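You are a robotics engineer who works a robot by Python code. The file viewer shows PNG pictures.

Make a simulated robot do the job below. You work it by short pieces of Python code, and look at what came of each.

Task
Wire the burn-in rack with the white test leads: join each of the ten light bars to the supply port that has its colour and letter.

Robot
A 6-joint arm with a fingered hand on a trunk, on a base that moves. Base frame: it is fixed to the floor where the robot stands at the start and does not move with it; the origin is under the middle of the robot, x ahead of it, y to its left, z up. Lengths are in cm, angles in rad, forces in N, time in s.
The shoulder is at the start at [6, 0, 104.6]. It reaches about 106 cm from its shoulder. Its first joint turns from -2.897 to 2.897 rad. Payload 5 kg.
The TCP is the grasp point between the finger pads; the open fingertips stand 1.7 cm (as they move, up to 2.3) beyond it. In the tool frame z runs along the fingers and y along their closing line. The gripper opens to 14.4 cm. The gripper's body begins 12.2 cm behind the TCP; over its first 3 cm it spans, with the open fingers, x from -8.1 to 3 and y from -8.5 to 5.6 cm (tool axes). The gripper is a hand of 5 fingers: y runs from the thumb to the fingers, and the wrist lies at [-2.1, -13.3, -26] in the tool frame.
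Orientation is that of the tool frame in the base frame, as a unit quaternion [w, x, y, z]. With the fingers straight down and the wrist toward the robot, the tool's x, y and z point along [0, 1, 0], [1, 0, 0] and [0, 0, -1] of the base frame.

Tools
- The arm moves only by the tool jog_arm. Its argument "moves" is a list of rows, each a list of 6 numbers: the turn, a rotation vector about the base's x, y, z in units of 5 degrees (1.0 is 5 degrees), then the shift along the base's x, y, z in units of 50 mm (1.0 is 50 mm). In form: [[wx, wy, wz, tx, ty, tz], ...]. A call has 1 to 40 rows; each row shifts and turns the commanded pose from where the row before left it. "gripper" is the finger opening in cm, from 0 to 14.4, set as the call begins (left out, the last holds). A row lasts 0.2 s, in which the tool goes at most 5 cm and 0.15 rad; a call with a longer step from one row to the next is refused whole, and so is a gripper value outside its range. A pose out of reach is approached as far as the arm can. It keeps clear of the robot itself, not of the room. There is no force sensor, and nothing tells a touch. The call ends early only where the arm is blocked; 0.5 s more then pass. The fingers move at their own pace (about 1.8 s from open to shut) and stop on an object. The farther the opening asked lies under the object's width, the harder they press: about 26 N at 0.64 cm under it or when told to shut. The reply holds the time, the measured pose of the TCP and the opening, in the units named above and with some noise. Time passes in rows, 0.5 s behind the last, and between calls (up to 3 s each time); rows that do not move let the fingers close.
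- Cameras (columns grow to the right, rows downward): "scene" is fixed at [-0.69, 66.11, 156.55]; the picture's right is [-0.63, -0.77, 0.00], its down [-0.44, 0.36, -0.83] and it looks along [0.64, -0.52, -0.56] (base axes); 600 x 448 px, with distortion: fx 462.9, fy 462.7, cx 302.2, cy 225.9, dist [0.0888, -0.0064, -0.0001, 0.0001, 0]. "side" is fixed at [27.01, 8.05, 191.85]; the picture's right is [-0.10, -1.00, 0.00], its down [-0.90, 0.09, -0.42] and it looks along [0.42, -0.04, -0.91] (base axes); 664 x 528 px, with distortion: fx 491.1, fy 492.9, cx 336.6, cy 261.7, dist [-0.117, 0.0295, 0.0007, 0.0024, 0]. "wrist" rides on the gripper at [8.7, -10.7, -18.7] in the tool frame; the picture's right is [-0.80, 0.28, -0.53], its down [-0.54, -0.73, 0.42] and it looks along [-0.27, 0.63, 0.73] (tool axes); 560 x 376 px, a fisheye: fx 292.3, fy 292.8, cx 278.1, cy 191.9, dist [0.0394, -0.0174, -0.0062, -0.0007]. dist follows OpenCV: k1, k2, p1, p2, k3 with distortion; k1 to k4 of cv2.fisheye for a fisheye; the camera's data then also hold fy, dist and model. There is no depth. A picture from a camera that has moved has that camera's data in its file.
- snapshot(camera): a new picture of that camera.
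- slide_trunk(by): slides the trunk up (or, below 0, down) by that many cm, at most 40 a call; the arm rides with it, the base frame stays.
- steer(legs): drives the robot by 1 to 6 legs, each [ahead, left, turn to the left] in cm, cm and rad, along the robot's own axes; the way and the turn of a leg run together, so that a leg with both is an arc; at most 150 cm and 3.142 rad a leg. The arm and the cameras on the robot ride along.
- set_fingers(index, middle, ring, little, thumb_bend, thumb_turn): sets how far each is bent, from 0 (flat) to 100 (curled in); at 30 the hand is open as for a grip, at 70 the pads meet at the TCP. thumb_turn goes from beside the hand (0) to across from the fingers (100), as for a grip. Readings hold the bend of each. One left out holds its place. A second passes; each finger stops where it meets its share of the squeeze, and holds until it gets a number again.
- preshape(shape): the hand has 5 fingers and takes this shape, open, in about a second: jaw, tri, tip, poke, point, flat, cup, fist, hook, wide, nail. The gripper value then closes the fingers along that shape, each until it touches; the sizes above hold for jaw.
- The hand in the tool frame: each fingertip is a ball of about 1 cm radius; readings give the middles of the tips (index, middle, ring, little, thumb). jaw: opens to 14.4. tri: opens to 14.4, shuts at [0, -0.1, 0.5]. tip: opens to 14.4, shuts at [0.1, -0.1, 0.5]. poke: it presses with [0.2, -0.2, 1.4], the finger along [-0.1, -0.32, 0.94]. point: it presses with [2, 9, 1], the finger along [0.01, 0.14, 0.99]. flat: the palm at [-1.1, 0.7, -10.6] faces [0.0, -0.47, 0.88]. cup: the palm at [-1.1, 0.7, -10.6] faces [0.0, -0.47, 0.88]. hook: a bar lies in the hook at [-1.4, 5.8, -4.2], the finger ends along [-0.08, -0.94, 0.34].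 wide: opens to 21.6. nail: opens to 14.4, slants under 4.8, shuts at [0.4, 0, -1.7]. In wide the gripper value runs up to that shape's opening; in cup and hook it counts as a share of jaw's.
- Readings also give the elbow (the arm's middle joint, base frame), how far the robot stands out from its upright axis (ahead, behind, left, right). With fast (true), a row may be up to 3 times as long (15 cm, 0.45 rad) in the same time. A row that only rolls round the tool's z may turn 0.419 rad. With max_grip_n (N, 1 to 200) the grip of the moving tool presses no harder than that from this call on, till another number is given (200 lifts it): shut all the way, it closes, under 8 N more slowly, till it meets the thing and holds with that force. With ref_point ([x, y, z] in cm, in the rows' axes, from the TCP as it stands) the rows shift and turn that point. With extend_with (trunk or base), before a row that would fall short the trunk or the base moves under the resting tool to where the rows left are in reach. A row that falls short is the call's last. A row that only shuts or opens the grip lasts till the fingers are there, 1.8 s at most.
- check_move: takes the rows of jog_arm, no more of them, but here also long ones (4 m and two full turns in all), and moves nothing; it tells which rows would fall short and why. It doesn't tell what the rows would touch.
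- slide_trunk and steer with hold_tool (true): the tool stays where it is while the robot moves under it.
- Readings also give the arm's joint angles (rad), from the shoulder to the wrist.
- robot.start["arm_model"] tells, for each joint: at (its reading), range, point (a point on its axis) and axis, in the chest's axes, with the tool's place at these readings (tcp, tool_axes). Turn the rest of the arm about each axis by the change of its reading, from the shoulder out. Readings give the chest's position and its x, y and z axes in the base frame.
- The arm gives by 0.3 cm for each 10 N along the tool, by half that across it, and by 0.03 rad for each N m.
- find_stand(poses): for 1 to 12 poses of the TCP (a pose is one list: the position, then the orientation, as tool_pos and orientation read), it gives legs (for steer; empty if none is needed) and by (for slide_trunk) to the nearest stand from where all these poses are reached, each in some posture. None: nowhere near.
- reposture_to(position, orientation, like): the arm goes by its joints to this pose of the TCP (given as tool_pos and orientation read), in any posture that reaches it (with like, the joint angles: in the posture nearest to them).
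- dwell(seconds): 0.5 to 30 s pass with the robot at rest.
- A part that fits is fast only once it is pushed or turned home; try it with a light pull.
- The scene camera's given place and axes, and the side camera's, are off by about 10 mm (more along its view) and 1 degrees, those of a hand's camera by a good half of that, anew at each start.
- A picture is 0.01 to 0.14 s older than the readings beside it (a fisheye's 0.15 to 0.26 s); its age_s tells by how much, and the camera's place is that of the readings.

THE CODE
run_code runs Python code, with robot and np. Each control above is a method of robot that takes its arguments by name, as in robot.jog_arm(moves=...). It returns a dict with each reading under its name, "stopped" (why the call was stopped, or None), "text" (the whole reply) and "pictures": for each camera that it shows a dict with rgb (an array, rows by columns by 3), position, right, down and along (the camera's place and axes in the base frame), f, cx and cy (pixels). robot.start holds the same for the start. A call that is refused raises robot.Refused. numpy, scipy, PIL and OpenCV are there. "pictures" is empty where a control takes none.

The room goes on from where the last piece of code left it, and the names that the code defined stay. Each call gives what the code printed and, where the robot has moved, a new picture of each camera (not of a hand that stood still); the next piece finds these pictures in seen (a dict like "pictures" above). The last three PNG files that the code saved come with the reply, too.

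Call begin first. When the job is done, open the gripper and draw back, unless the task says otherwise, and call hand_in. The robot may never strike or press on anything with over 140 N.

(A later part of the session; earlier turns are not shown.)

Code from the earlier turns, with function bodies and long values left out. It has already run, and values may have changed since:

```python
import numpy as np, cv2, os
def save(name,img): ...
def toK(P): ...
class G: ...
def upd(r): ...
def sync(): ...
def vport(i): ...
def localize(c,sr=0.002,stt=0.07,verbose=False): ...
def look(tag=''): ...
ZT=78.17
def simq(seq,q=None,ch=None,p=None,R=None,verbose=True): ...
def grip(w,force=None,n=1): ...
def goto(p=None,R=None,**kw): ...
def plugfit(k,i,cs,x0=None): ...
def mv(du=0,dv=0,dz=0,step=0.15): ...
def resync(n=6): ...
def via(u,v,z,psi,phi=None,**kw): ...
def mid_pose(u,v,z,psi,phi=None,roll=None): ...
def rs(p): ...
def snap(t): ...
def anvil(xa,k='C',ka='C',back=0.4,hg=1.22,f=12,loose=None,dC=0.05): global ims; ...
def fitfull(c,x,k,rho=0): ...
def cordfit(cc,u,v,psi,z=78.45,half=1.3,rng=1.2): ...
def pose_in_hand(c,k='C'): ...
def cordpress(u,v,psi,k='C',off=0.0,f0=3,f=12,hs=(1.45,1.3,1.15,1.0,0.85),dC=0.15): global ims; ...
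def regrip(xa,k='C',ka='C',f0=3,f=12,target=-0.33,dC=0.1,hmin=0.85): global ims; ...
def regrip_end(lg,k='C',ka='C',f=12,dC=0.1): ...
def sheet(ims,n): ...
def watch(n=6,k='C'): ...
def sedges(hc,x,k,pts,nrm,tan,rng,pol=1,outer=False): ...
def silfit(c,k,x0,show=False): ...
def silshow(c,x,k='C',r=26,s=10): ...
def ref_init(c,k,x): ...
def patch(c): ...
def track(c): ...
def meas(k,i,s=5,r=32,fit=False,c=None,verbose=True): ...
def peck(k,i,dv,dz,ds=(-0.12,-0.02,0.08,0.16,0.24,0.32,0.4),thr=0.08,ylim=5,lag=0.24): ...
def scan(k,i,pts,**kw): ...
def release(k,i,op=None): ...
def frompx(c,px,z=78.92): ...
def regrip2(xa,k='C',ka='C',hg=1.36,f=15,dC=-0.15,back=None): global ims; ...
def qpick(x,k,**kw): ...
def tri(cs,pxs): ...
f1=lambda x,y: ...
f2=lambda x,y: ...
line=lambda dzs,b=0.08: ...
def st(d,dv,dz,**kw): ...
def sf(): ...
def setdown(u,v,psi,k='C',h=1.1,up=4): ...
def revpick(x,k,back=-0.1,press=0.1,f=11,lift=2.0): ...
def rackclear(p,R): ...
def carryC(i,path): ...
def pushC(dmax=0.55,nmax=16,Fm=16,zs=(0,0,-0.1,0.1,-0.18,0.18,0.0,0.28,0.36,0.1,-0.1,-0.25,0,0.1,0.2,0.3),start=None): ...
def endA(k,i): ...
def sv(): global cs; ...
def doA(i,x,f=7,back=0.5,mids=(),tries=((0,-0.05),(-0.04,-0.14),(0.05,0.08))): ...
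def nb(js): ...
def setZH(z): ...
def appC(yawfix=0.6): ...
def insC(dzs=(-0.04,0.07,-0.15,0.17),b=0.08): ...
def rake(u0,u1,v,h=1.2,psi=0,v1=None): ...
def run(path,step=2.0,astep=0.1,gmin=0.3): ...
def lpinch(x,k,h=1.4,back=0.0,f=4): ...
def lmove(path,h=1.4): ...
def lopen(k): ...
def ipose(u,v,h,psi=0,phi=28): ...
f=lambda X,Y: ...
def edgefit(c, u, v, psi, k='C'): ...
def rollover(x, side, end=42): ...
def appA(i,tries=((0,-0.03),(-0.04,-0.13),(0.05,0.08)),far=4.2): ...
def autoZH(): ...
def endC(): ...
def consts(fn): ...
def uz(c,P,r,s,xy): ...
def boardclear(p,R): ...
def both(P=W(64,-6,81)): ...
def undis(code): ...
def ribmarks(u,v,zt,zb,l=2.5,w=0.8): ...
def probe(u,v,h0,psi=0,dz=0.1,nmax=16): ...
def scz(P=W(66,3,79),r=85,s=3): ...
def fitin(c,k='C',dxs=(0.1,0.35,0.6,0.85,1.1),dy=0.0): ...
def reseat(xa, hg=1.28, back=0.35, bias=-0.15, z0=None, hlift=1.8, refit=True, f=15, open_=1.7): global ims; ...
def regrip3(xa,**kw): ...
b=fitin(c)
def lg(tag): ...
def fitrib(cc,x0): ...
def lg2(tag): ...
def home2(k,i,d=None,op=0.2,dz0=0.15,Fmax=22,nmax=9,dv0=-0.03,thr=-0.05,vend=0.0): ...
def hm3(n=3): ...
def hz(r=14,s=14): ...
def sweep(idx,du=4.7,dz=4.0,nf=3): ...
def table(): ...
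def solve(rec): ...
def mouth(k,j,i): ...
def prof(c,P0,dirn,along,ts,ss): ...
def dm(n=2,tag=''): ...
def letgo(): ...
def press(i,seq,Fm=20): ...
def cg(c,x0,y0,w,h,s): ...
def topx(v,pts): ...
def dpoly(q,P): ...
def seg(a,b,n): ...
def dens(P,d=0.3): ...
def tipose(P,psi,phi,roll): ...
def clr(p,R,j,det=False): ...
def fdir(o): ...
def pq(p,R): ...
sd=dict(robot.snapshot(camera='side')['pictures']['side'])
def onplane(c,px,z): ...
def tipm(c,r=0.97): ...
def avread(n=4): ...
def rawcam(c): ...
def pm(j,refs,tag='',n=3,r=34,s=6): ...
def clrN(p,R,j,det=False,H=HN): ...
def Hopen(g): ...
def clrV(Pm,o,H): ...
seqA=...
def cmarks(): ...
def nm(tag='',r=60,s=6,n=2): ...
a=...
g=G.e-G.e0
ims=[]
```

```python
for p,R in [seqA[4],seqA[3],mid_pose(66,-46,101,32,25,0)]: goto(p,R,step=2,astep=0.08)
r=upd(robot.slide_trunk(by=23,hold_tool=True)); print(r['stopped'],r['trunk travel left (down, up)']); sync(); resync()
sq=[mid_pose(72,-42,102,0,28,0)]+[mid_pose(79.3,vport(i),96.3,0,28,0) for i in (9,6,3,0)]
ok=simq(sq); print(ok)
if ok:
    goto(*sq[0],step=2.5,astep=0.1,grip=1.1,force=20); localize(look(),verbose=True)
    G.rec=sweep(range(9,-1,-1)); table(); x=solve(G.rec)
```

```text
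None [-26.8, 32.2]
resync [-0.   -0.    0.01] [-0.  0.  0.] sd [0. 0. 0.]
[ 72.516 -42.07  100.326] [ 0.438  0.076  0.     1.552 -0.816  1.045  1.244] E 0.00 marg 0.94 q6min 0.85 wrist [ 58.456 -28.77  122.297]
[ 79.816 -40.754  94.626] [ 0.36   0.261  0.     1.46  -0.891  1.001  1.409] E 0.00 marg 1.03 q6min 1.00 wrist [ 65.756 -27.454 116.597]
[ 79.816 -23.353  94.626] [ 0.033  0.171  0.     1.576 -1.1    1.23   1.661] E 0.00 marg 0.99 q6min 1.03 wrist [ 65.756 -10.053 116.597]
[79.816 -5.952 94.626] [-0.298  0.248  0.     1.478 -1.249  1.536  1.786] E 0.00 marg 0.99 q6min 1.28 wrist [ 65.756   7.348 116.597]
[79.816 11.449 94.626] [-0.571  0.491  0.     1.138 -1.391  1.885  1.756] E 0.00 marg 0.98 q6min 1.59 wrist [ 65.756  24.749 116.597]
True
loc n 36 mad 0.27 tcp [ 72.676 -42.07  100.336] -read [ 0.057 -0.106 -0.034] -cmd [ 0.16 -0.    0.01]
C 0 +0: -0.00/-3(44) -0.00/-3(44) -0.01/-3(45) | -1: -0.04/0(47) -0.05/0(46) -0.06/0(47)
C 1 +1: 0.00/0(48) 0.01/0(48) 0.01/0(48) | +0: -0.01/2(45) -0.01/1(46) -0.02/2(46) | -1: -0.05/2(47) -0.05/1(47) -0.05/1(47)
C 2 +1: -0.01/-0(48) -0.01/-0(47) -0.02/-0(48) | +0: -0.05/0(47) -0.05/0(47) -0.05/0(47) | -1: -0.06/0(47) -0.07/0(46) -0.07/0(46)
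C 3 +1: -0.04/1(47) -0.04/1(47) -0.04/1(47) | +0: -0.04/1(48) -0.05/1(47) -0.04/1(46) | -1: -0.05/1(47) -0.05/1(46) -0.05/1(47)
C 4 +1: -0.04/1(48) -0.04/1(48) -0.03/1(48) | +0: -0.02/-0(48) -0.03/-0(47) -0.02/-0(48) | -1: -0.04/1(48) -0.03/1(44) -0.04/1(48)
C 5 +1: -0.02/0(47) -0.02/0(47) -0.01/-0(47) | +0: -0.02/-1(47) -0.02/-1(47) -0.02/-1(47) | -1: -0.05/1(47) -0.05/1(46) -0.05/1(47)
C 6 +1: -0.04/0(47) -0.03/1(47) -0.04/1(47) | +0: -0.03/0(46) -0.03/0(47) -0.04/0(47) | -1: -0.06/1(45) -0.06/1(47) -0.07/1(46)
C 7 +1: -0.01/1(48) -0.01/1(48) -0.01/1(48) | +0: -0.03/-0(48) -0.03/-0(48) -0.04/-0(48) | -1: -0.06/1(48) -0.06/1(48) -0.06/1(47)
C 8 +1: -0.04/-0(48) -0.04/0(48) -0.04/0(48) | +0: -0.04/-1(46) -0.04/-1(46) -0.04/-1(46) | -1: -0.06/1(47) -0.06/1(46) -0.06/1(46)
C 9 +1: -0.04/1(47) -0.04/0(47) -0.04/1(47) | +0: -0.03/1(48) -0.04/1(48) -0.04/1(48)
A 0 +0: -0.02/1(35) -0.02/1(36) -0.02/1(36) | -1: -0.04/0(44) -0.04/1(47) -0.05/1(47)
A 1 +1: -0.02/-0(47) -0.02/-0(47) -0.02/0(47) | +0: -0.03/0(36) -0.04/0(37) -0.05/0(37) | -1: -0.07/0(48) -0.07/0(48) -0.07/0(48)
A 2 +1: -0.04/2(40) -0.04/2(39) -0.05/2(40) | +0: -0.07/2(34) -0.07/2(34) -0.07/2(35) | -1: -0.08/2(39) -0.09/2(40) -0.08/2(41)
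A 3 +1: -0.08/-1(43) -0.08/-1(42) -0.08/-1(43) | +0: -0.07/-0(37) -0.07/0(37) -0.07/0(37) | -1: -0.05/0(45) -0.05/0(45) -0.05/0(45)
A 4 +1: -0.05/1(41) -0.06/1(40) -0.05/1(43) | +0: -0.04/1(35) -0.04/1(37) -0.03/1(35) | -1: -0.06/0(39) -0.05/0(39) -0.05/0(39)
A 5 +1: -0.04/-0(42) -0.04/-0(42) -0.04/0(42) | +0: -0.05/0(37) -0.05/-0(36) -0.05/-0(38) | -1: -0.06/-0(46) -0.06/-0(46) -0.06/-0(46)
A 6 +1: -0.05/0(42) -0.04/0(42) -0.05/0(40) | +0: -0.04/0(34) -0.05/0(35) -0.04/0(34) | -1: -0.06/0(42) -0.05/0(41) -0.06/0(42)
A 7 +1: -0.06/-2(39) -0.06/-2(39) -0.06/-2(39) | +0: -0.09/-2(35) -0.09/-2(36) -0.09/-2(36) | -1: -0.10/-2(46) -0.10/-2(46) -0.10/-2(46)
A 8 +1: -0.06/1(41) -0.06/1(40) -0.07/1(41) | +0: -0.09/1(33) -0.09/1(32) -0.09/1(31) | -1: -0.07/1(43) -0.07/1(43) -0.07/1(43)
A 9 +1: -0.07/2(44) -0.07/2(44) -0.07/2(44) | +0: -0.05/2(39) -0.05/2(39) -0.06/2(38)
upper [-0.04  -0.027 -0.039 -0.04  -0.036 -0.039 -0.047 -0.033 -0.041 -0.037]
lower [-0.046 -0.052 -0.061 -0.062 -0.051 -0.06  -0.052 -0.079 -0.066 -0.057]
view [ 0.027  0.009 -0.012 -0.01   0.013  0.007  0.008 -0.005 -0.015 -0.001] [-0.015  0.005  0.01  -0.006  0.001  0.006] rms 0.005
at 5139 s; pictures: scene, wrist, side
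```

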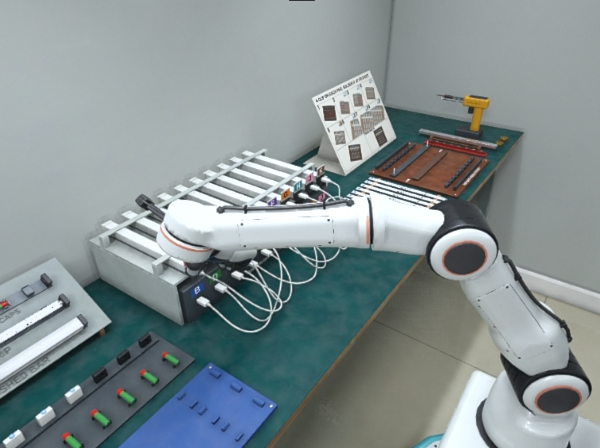

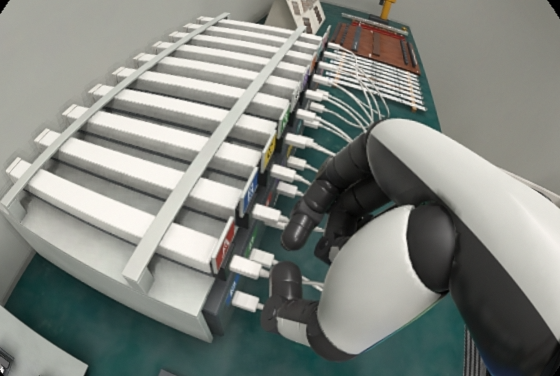

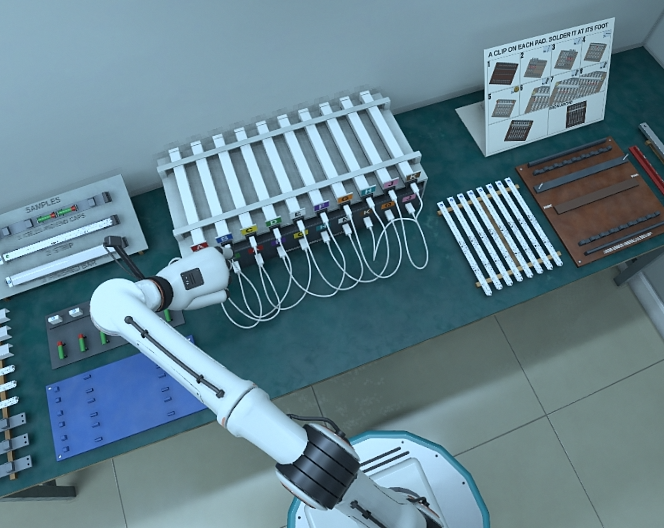

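```python
via(77,vport(0),100,0,step=2); via(64,5,102,0,step=2.5)
sq=[mid_pose(62,2,101,40,12),mid_pose(61,-3,98,62,10),mid_pose(61,-12,98,65,10),mid_pose(61,-22,98,68,10)]
ok=simq(sq); print(ok); fv=[]
if ok:
    for p,R in sq:
        goto(p,R,step=2.5,astep=0.1); robot.dwell(seconds=0.6); fv.append(look())
    def cr(c): return cv2.resize(c['rgb'][20:300,0:330],None,fx=2.5,fy=2.5,interpolation=cv2.INTER_CUBIC)
    save('a.png',sheet([cr(c) for c in fv],2))
```

```text
[62.072  1.969 99.249] [-0.448 -0.228  0.     1.816 -1.044  1.486  1.088] E 0.00 marg 0.75 q6min 1.49 wrist [ 47.808   7.362 124.244]
[61.049 -3.056 96.249] [-0.189 -0.369  0.     2.002 -0.649  1.087  0.592] E 0.00 marg 0.56 q6min 1.09 wrist [ 46.216  -2.625 121.489]
[ 61.052 -12.053  96.249] [ 0.119 -0.385  0.     2.015 -0.354  0.994  0.166] E 0.00 marg 0.55 q6min 0.99 wrist [ 46.216 -12.399 121.489]
[ 61.055 -22.051  96.249] [ 0.436 -0.304  0.     1.95  -0.054  1.002 -0.328] E 0.00 marg 0.56 q6min 0.98 wrist [ 46.257 -23.172 121.489]
True
at 5151 s; pictures: scene, wrist, side, a.png
```

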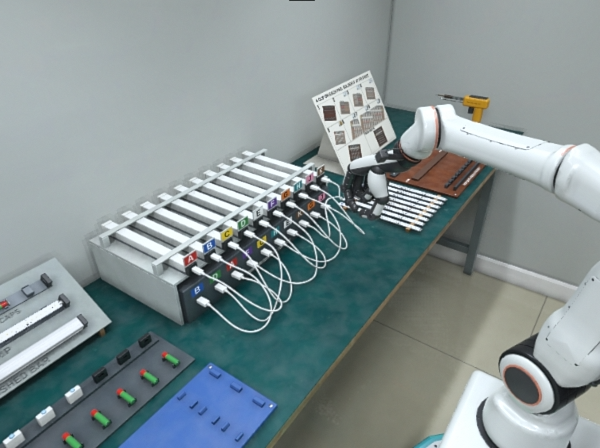

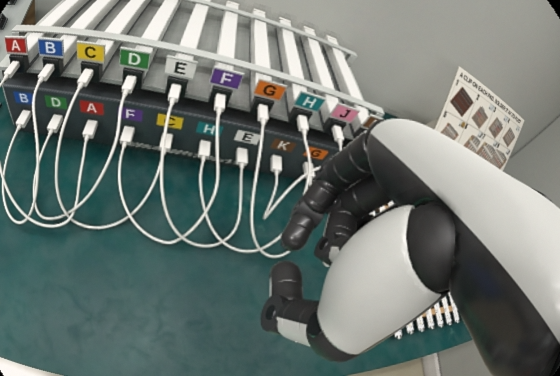

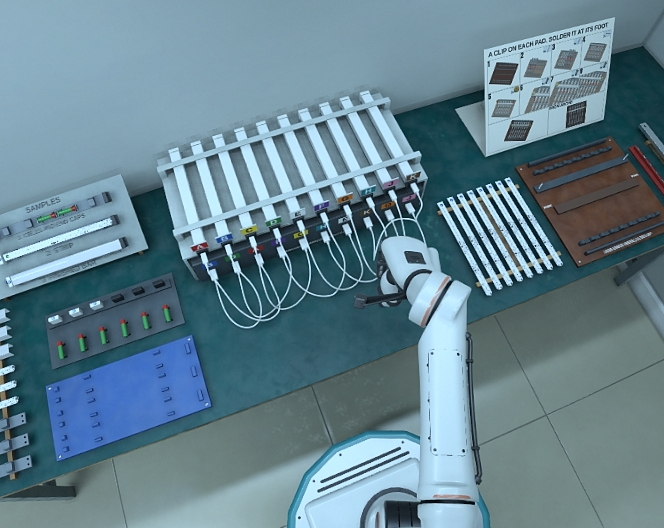

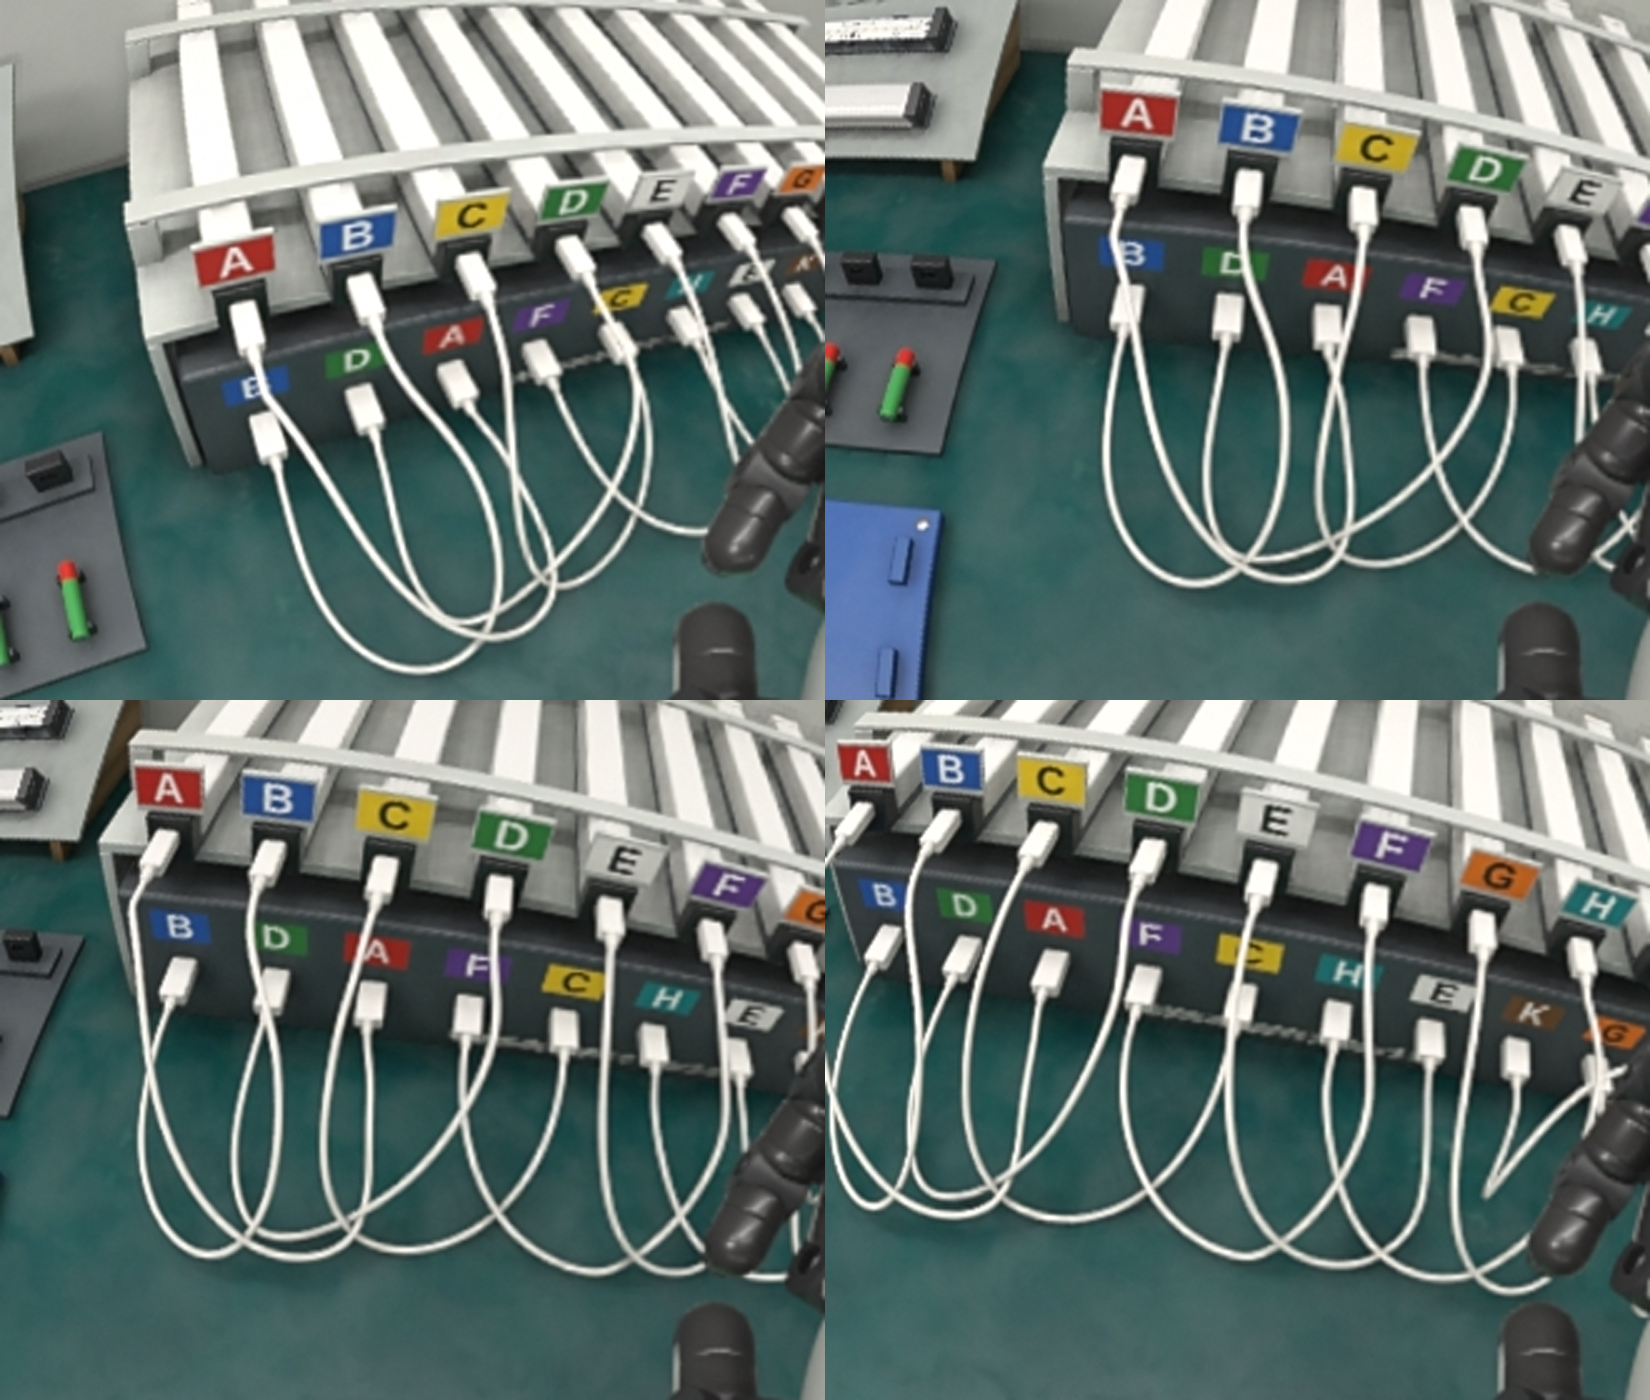

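```python
sq=[mid_pose(54,-22,108,70,8),mid_pose(46,-26,112,72,5)]
ok=simq(sq); print(ok)
for p,R in sq: goto(p,R,step=2.5,astep=0.1)
upd(robot.preshape(shape='jaw')); upd(robot.jog_arm(moves=[[0]*6]*10,gripper=14.4)); r=upd(robot.dwell(seconds=10)); print(r['grip_width'],toK(G.p))
for nm_,fn_ in (('side','a.png'),('scene','b.png')):
    a=robot.start['pictures'][nm_]['rgb']; b=robot.snapshot(camera=nm_)['pictures'][nm_]['rgb']
    save(fn_,cv2.resize(np.hstack([a,b]),None,fx=1.25,fy=1.25,interpolation=cv2.INTER_CUBIC))
a=robot.start['pictures']['side']['rgb']; b=robot.snapshot(camera='side')['pictures']['side']['rgb']
ga=cv2.cvtColor(a,cv2.COLOR_RGB2GRAY).astype(float); gb=cv2.cvtColor(b,cv2.COLOR_RGB2GRAY).astype(float); gb*=np.median(ga)/np.median(gb)
save('c.png',cv2.resize(np.clip(np.dstack([ga,gb,gb]),0,255).astype(np.uint8),None,fx=2,fy=2,interpolation=cv2.INTER_CUBIC))
```

```text
[ 54.036 -22.106 106.251] [ 0.519 -0.426  0.     1.792 -0.164  1.363 -0.513] E 0.00 marg 0.64 q6min 1.07 wrist [ 39.589 -22.912 131.706]
[ 46.011 -26.192 110.258] [ 0.793 -0.492  0.     1.726 -0.137  1.615 -0.89 ] E 0.00 marg 0.78 q6min 1.42 wrist [ 32.016 -26.227 135.976]
True
Traceback (most recent call last):
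  File "code534", line 3, in <module>
    for p,R in sq: goto(p,R,step=2.5,astep=0.1)
                   ~~~~^^^^^^^^^^^^^^^^^^^^^^^^
  File "code76", line 19, in goto
    return _goto(p,R,**kw)
  File "code217", line 6, in _goto
    return _goto0(p,R,**kw)
  File "code27", line 9, in goto
    if not t.startswith('every row is in reach'): raise RuntimeError('check: '+t)
                                                  ^^^^^^^^^^^^^^^^^^^^^^^^^^^^^^^
RuntimeError: check: would fall short: row 1, 2, 3 (row 1: the arm would meet the robot's body; short by 3.0 cm and 0.017 rad; the last pose is in reach with the trunk moved by -5.0 cm; with extend_with the robot looks for a place from which the rows are in reach)
fingertips at the last pose, as now bent (base frame): [[52.9, -13.1, 111.9], [50.7, -15.3, 116.8], [50.1, -17.5, 117.7], [49.8, -19.3, 118.6], [49.6, -13.2, 112.1]]
at 5152 s; pictures: scene, wrist, side
```

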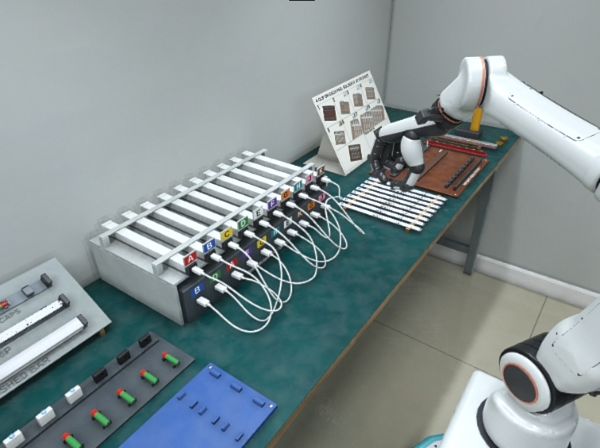

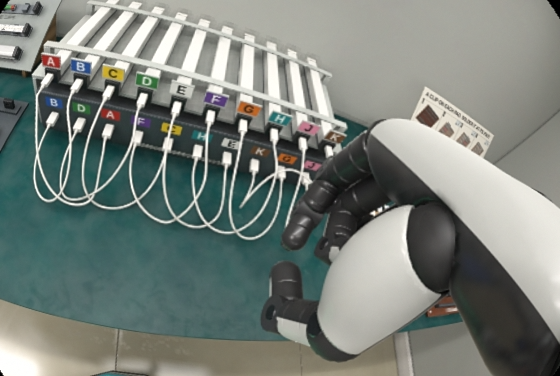

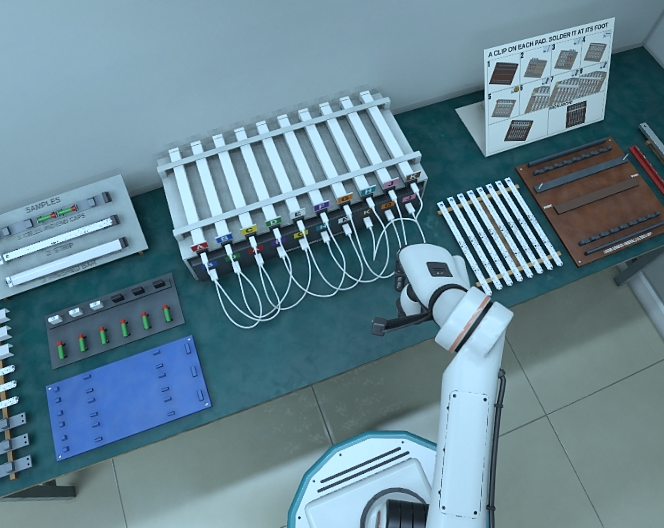

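```python
r=upd(robot.steer(legs=[[-9,0,0]])); print(r['stopped'],r['robot x, y, heading']); sync()
upd(robot.preshape(shape='jaw')); upd(robot.jog_arm(moves=[[0]*6]*10,gripper=14.4)); r=upd(robot.dwell(seconds=10)); print(r['grip_width'],toK(G.p))
for nm_,fn_ in (('side','a.png'),('scene','b.png')):
    a=robot.start['pictures'][nm_]['rgb']; b=robot.snapshot(camera=nm_)['pictures'][nm_]['rgb']
    save(fn_,cv2.resize(np.hstack([a,b]),None,fx=1.25,fy=1.25,interpolation=cv2.INTER_CUBIC))
a=robot.start['pictures']['side']['rgb']; b=robot.snapshot(camera='side')['pictures']['side']['rgb']
ga=cv2.cvtColor(a,cv2.COLOR_RGB2GRAY).astype(float); gb=cv2.cvtColor(b,cv2.COLOR_RGB2GRAY).astype(float); gb*=np.median(ga)/np.median(gb)
save('c.png',cv2.resize(np.clip(np.dstack([ga,gb,gb]),0,255).astype(np.uint8),None,fx=2,fy=2,interpolation=cv2.INTER_CUBIC))
```

```text
None [1.75, -9.41, 0.28]
14.16 [ 44.906 -22.337 106.27 ]
at 5167 s; pictures: scene, wrist, side, a.png, b.png, c.png
```

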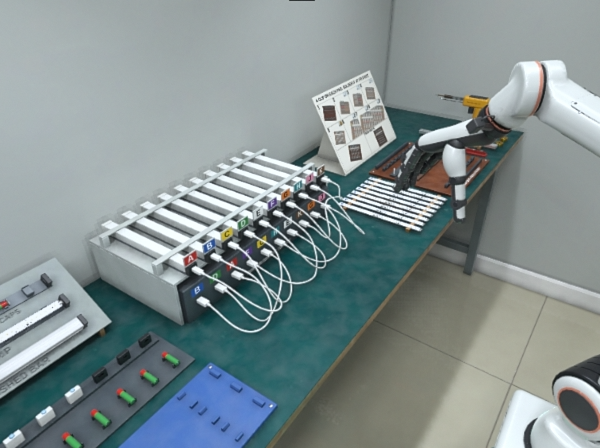

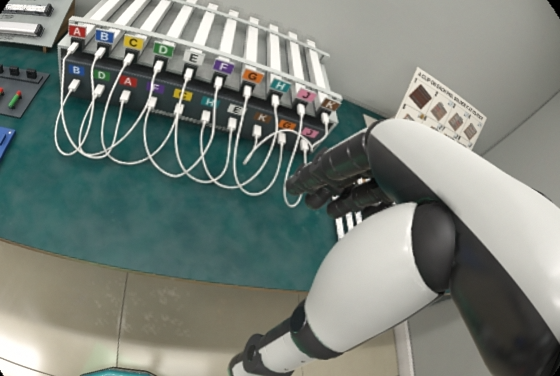

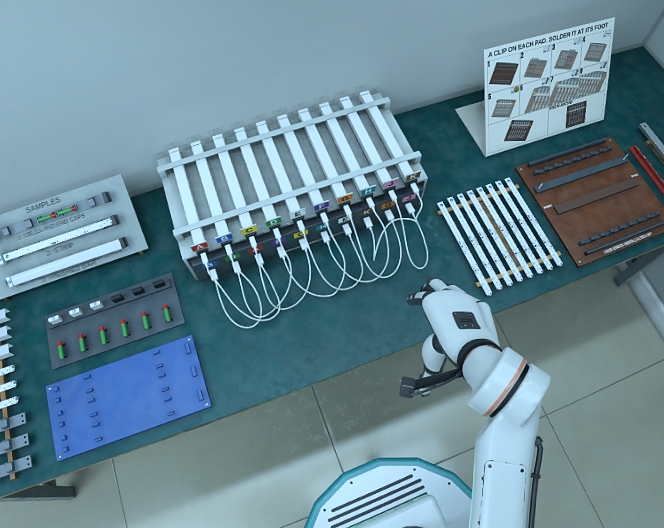

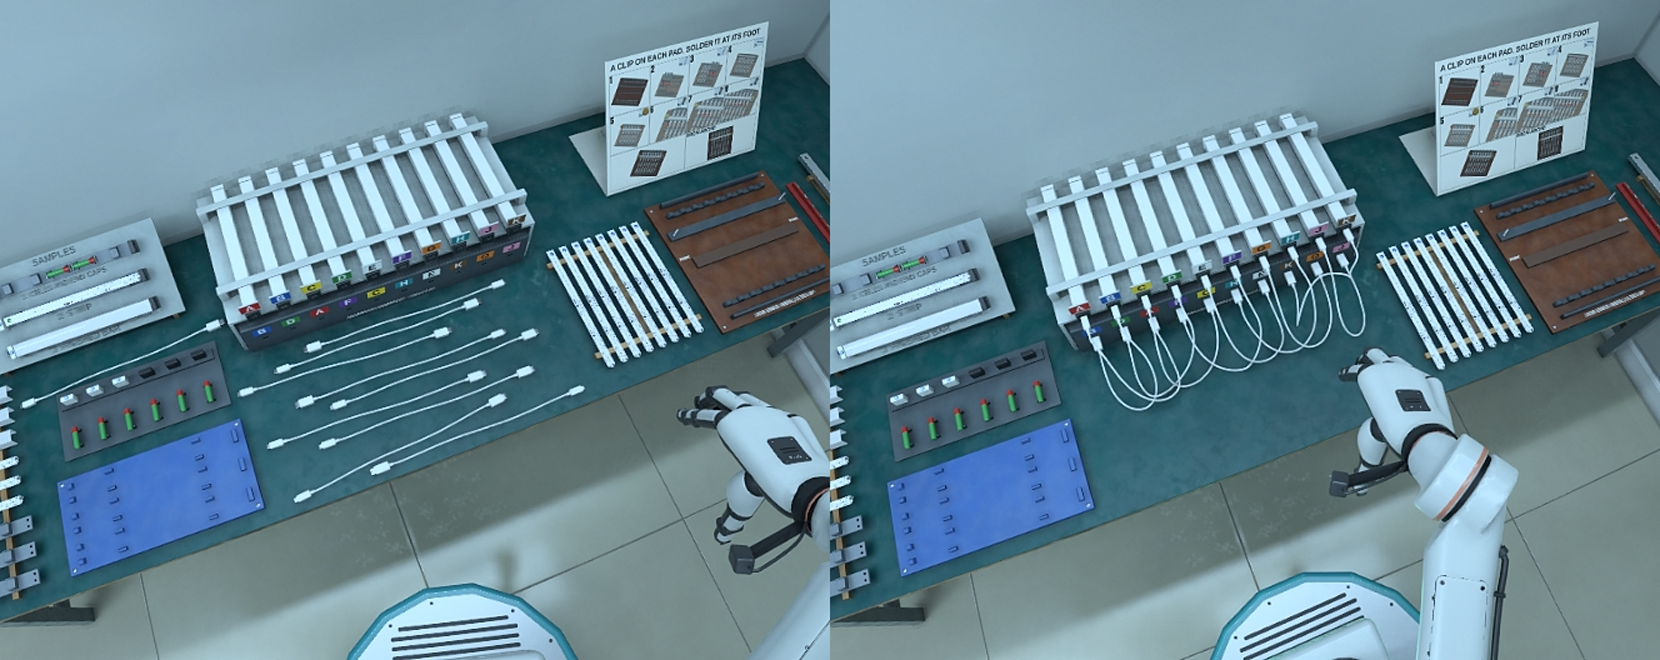

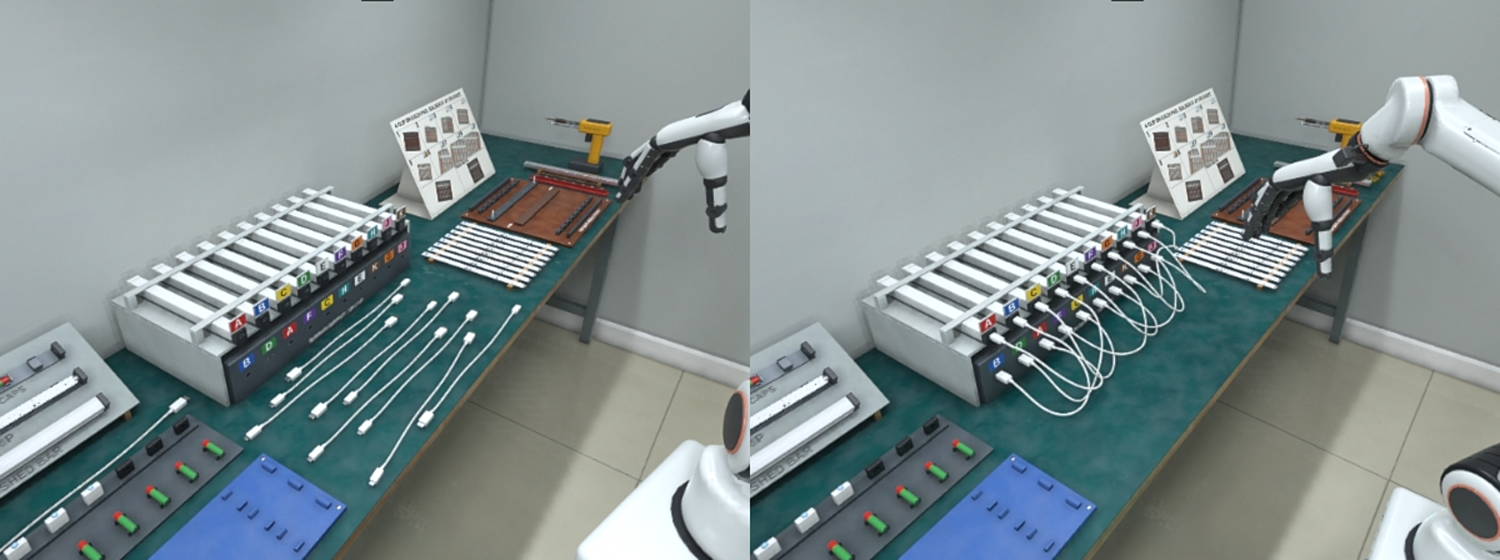

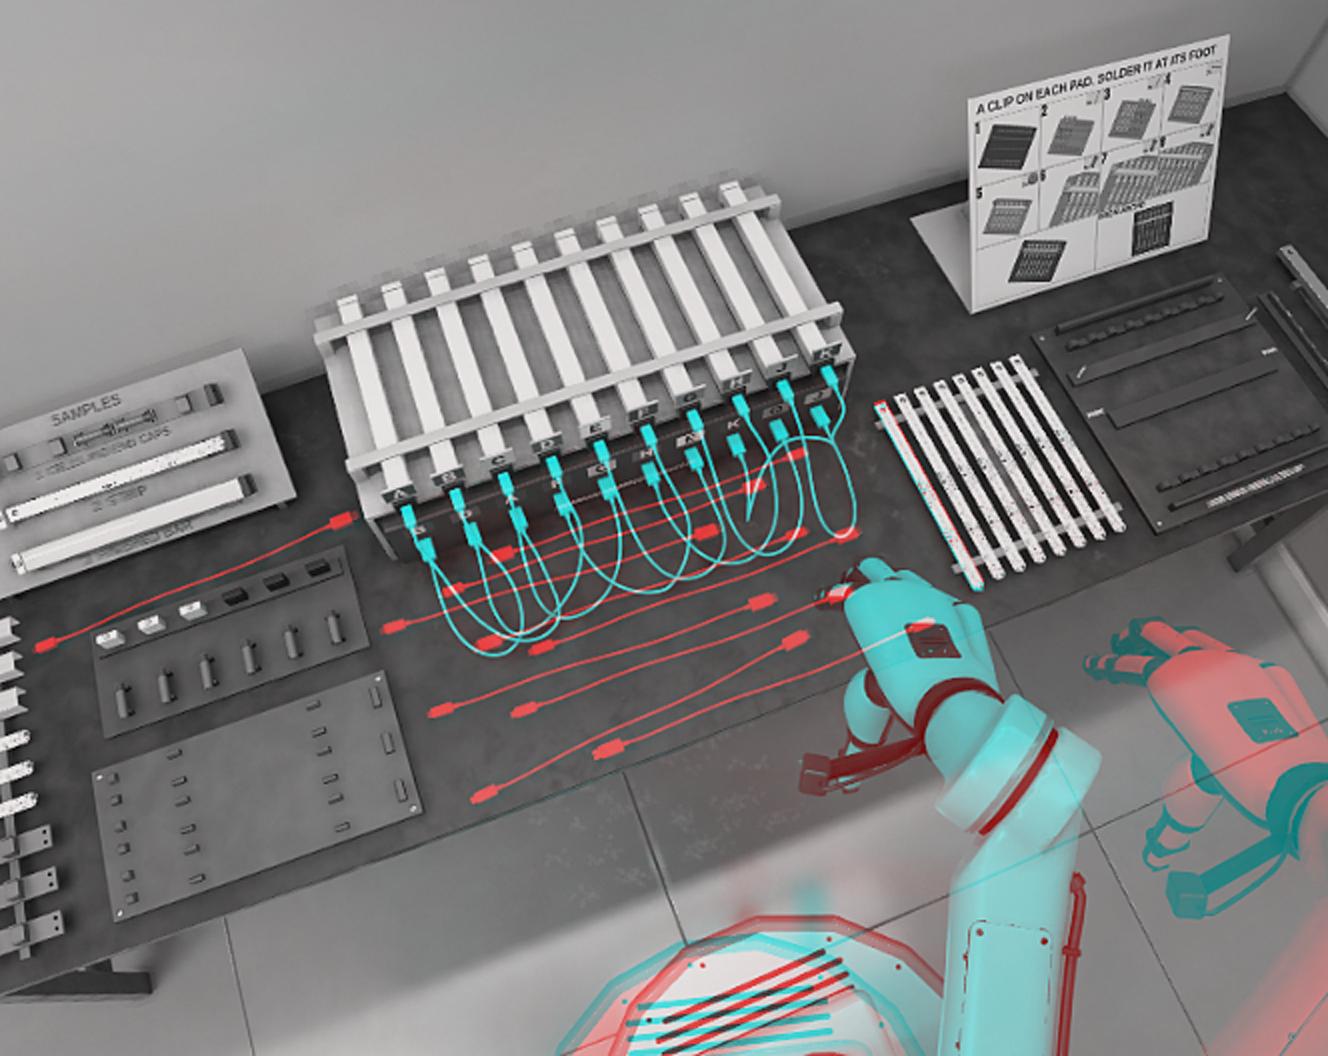

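```python
def cz(im): return cv2.resize(im[185:305,425:515],None,fx=6,fy=6,interpolation=cv2.INTER_CUBIC)
save('a.png',np.hstack([cz(a),cz(sd['rgb']),cz(b)]))
def g32(im): return cv2.cvtColor(im,cv2.COLOR_RGB2GRAY).astype(np.float32)
for nm_,im in (('t=5008',sd['rgb']),('now',b)):
    for (x0,y0) in ((441,204),(489,293)):
        T=cv2.resize(g32(a)[y0-5:y0+6,x0-5:x0+3],None,fx=8,fy=8,interpolation=cv2.INTER_CUBIC); I=cv2.resize(g32(im)[y0-9:y0+10,x0-9:x0+7],None,fx=8,fy=8,interpolation=cv2.INTER_CUBIC)
        m=cv2.matchTemplate(I,T,cv2.TM_CCOEFF_NORMED); _,v,_,l=cv2.minMaxLoc(m); d=np.array(l)/8-4
        print(nm_,(x0,y0),d,round(v,2),(onplane(sd,(x0+d[0],y0+d[1]),ZT+1.5)-onplane(sd,(x0,y0),ZT+1.5)).round(2))
```

```text
t=5008 (441, 204) [0.    1.625] 0.96 [-0.46  0.22  0.  ]
t=5008 (489, 293) [0.125 1.75 ] 0.98 [-0.42  0.19  0.  ]
now (441, 204) [0.    1.625] 0.96 [-0.46  0.22  0.  ]
now (489, 293) [0.125 1.75 ] 0.98 [-0.42  0.19  0.  ]
at 5167 s; pictures: a.png
```

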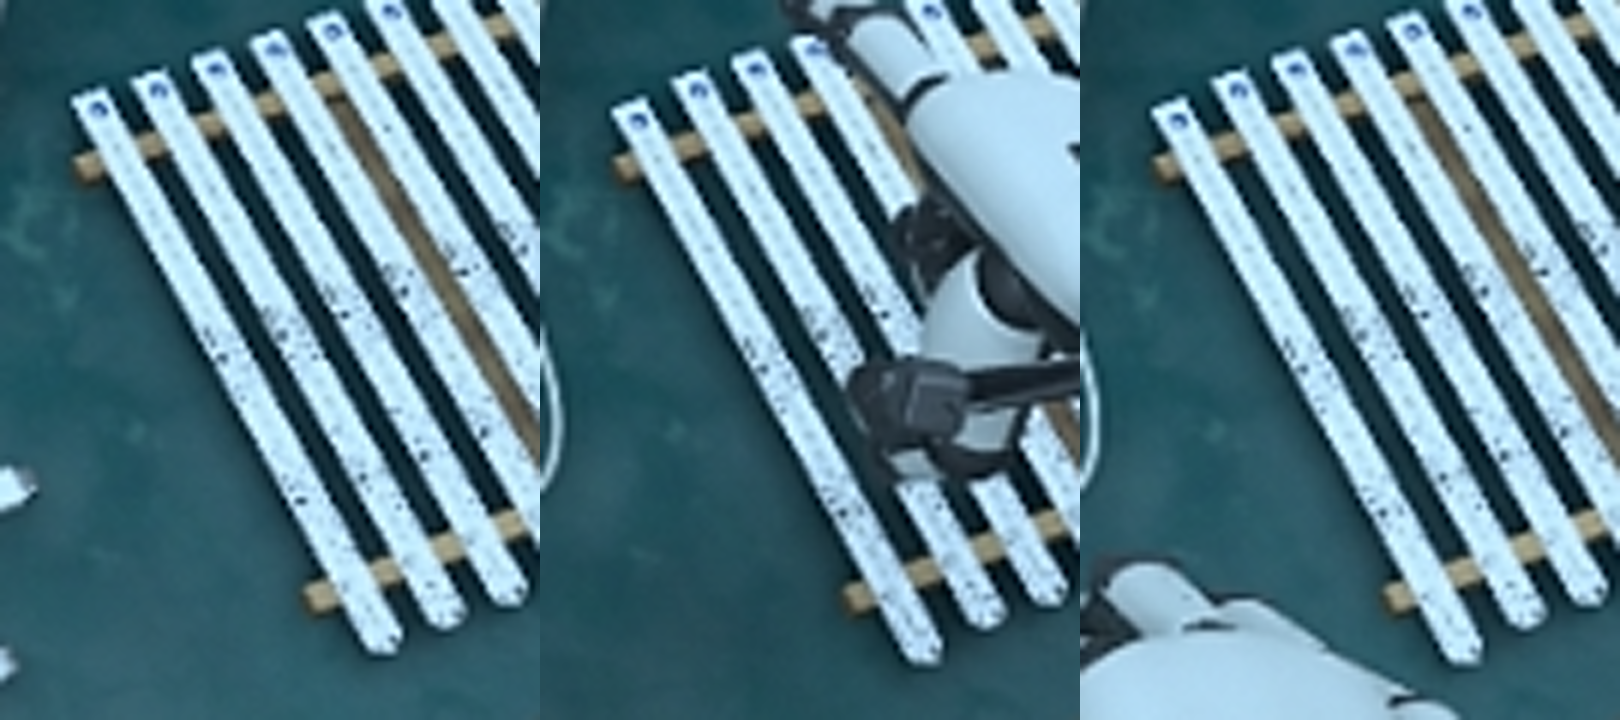

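Request:
hand_in()

```text
Handed in.
```

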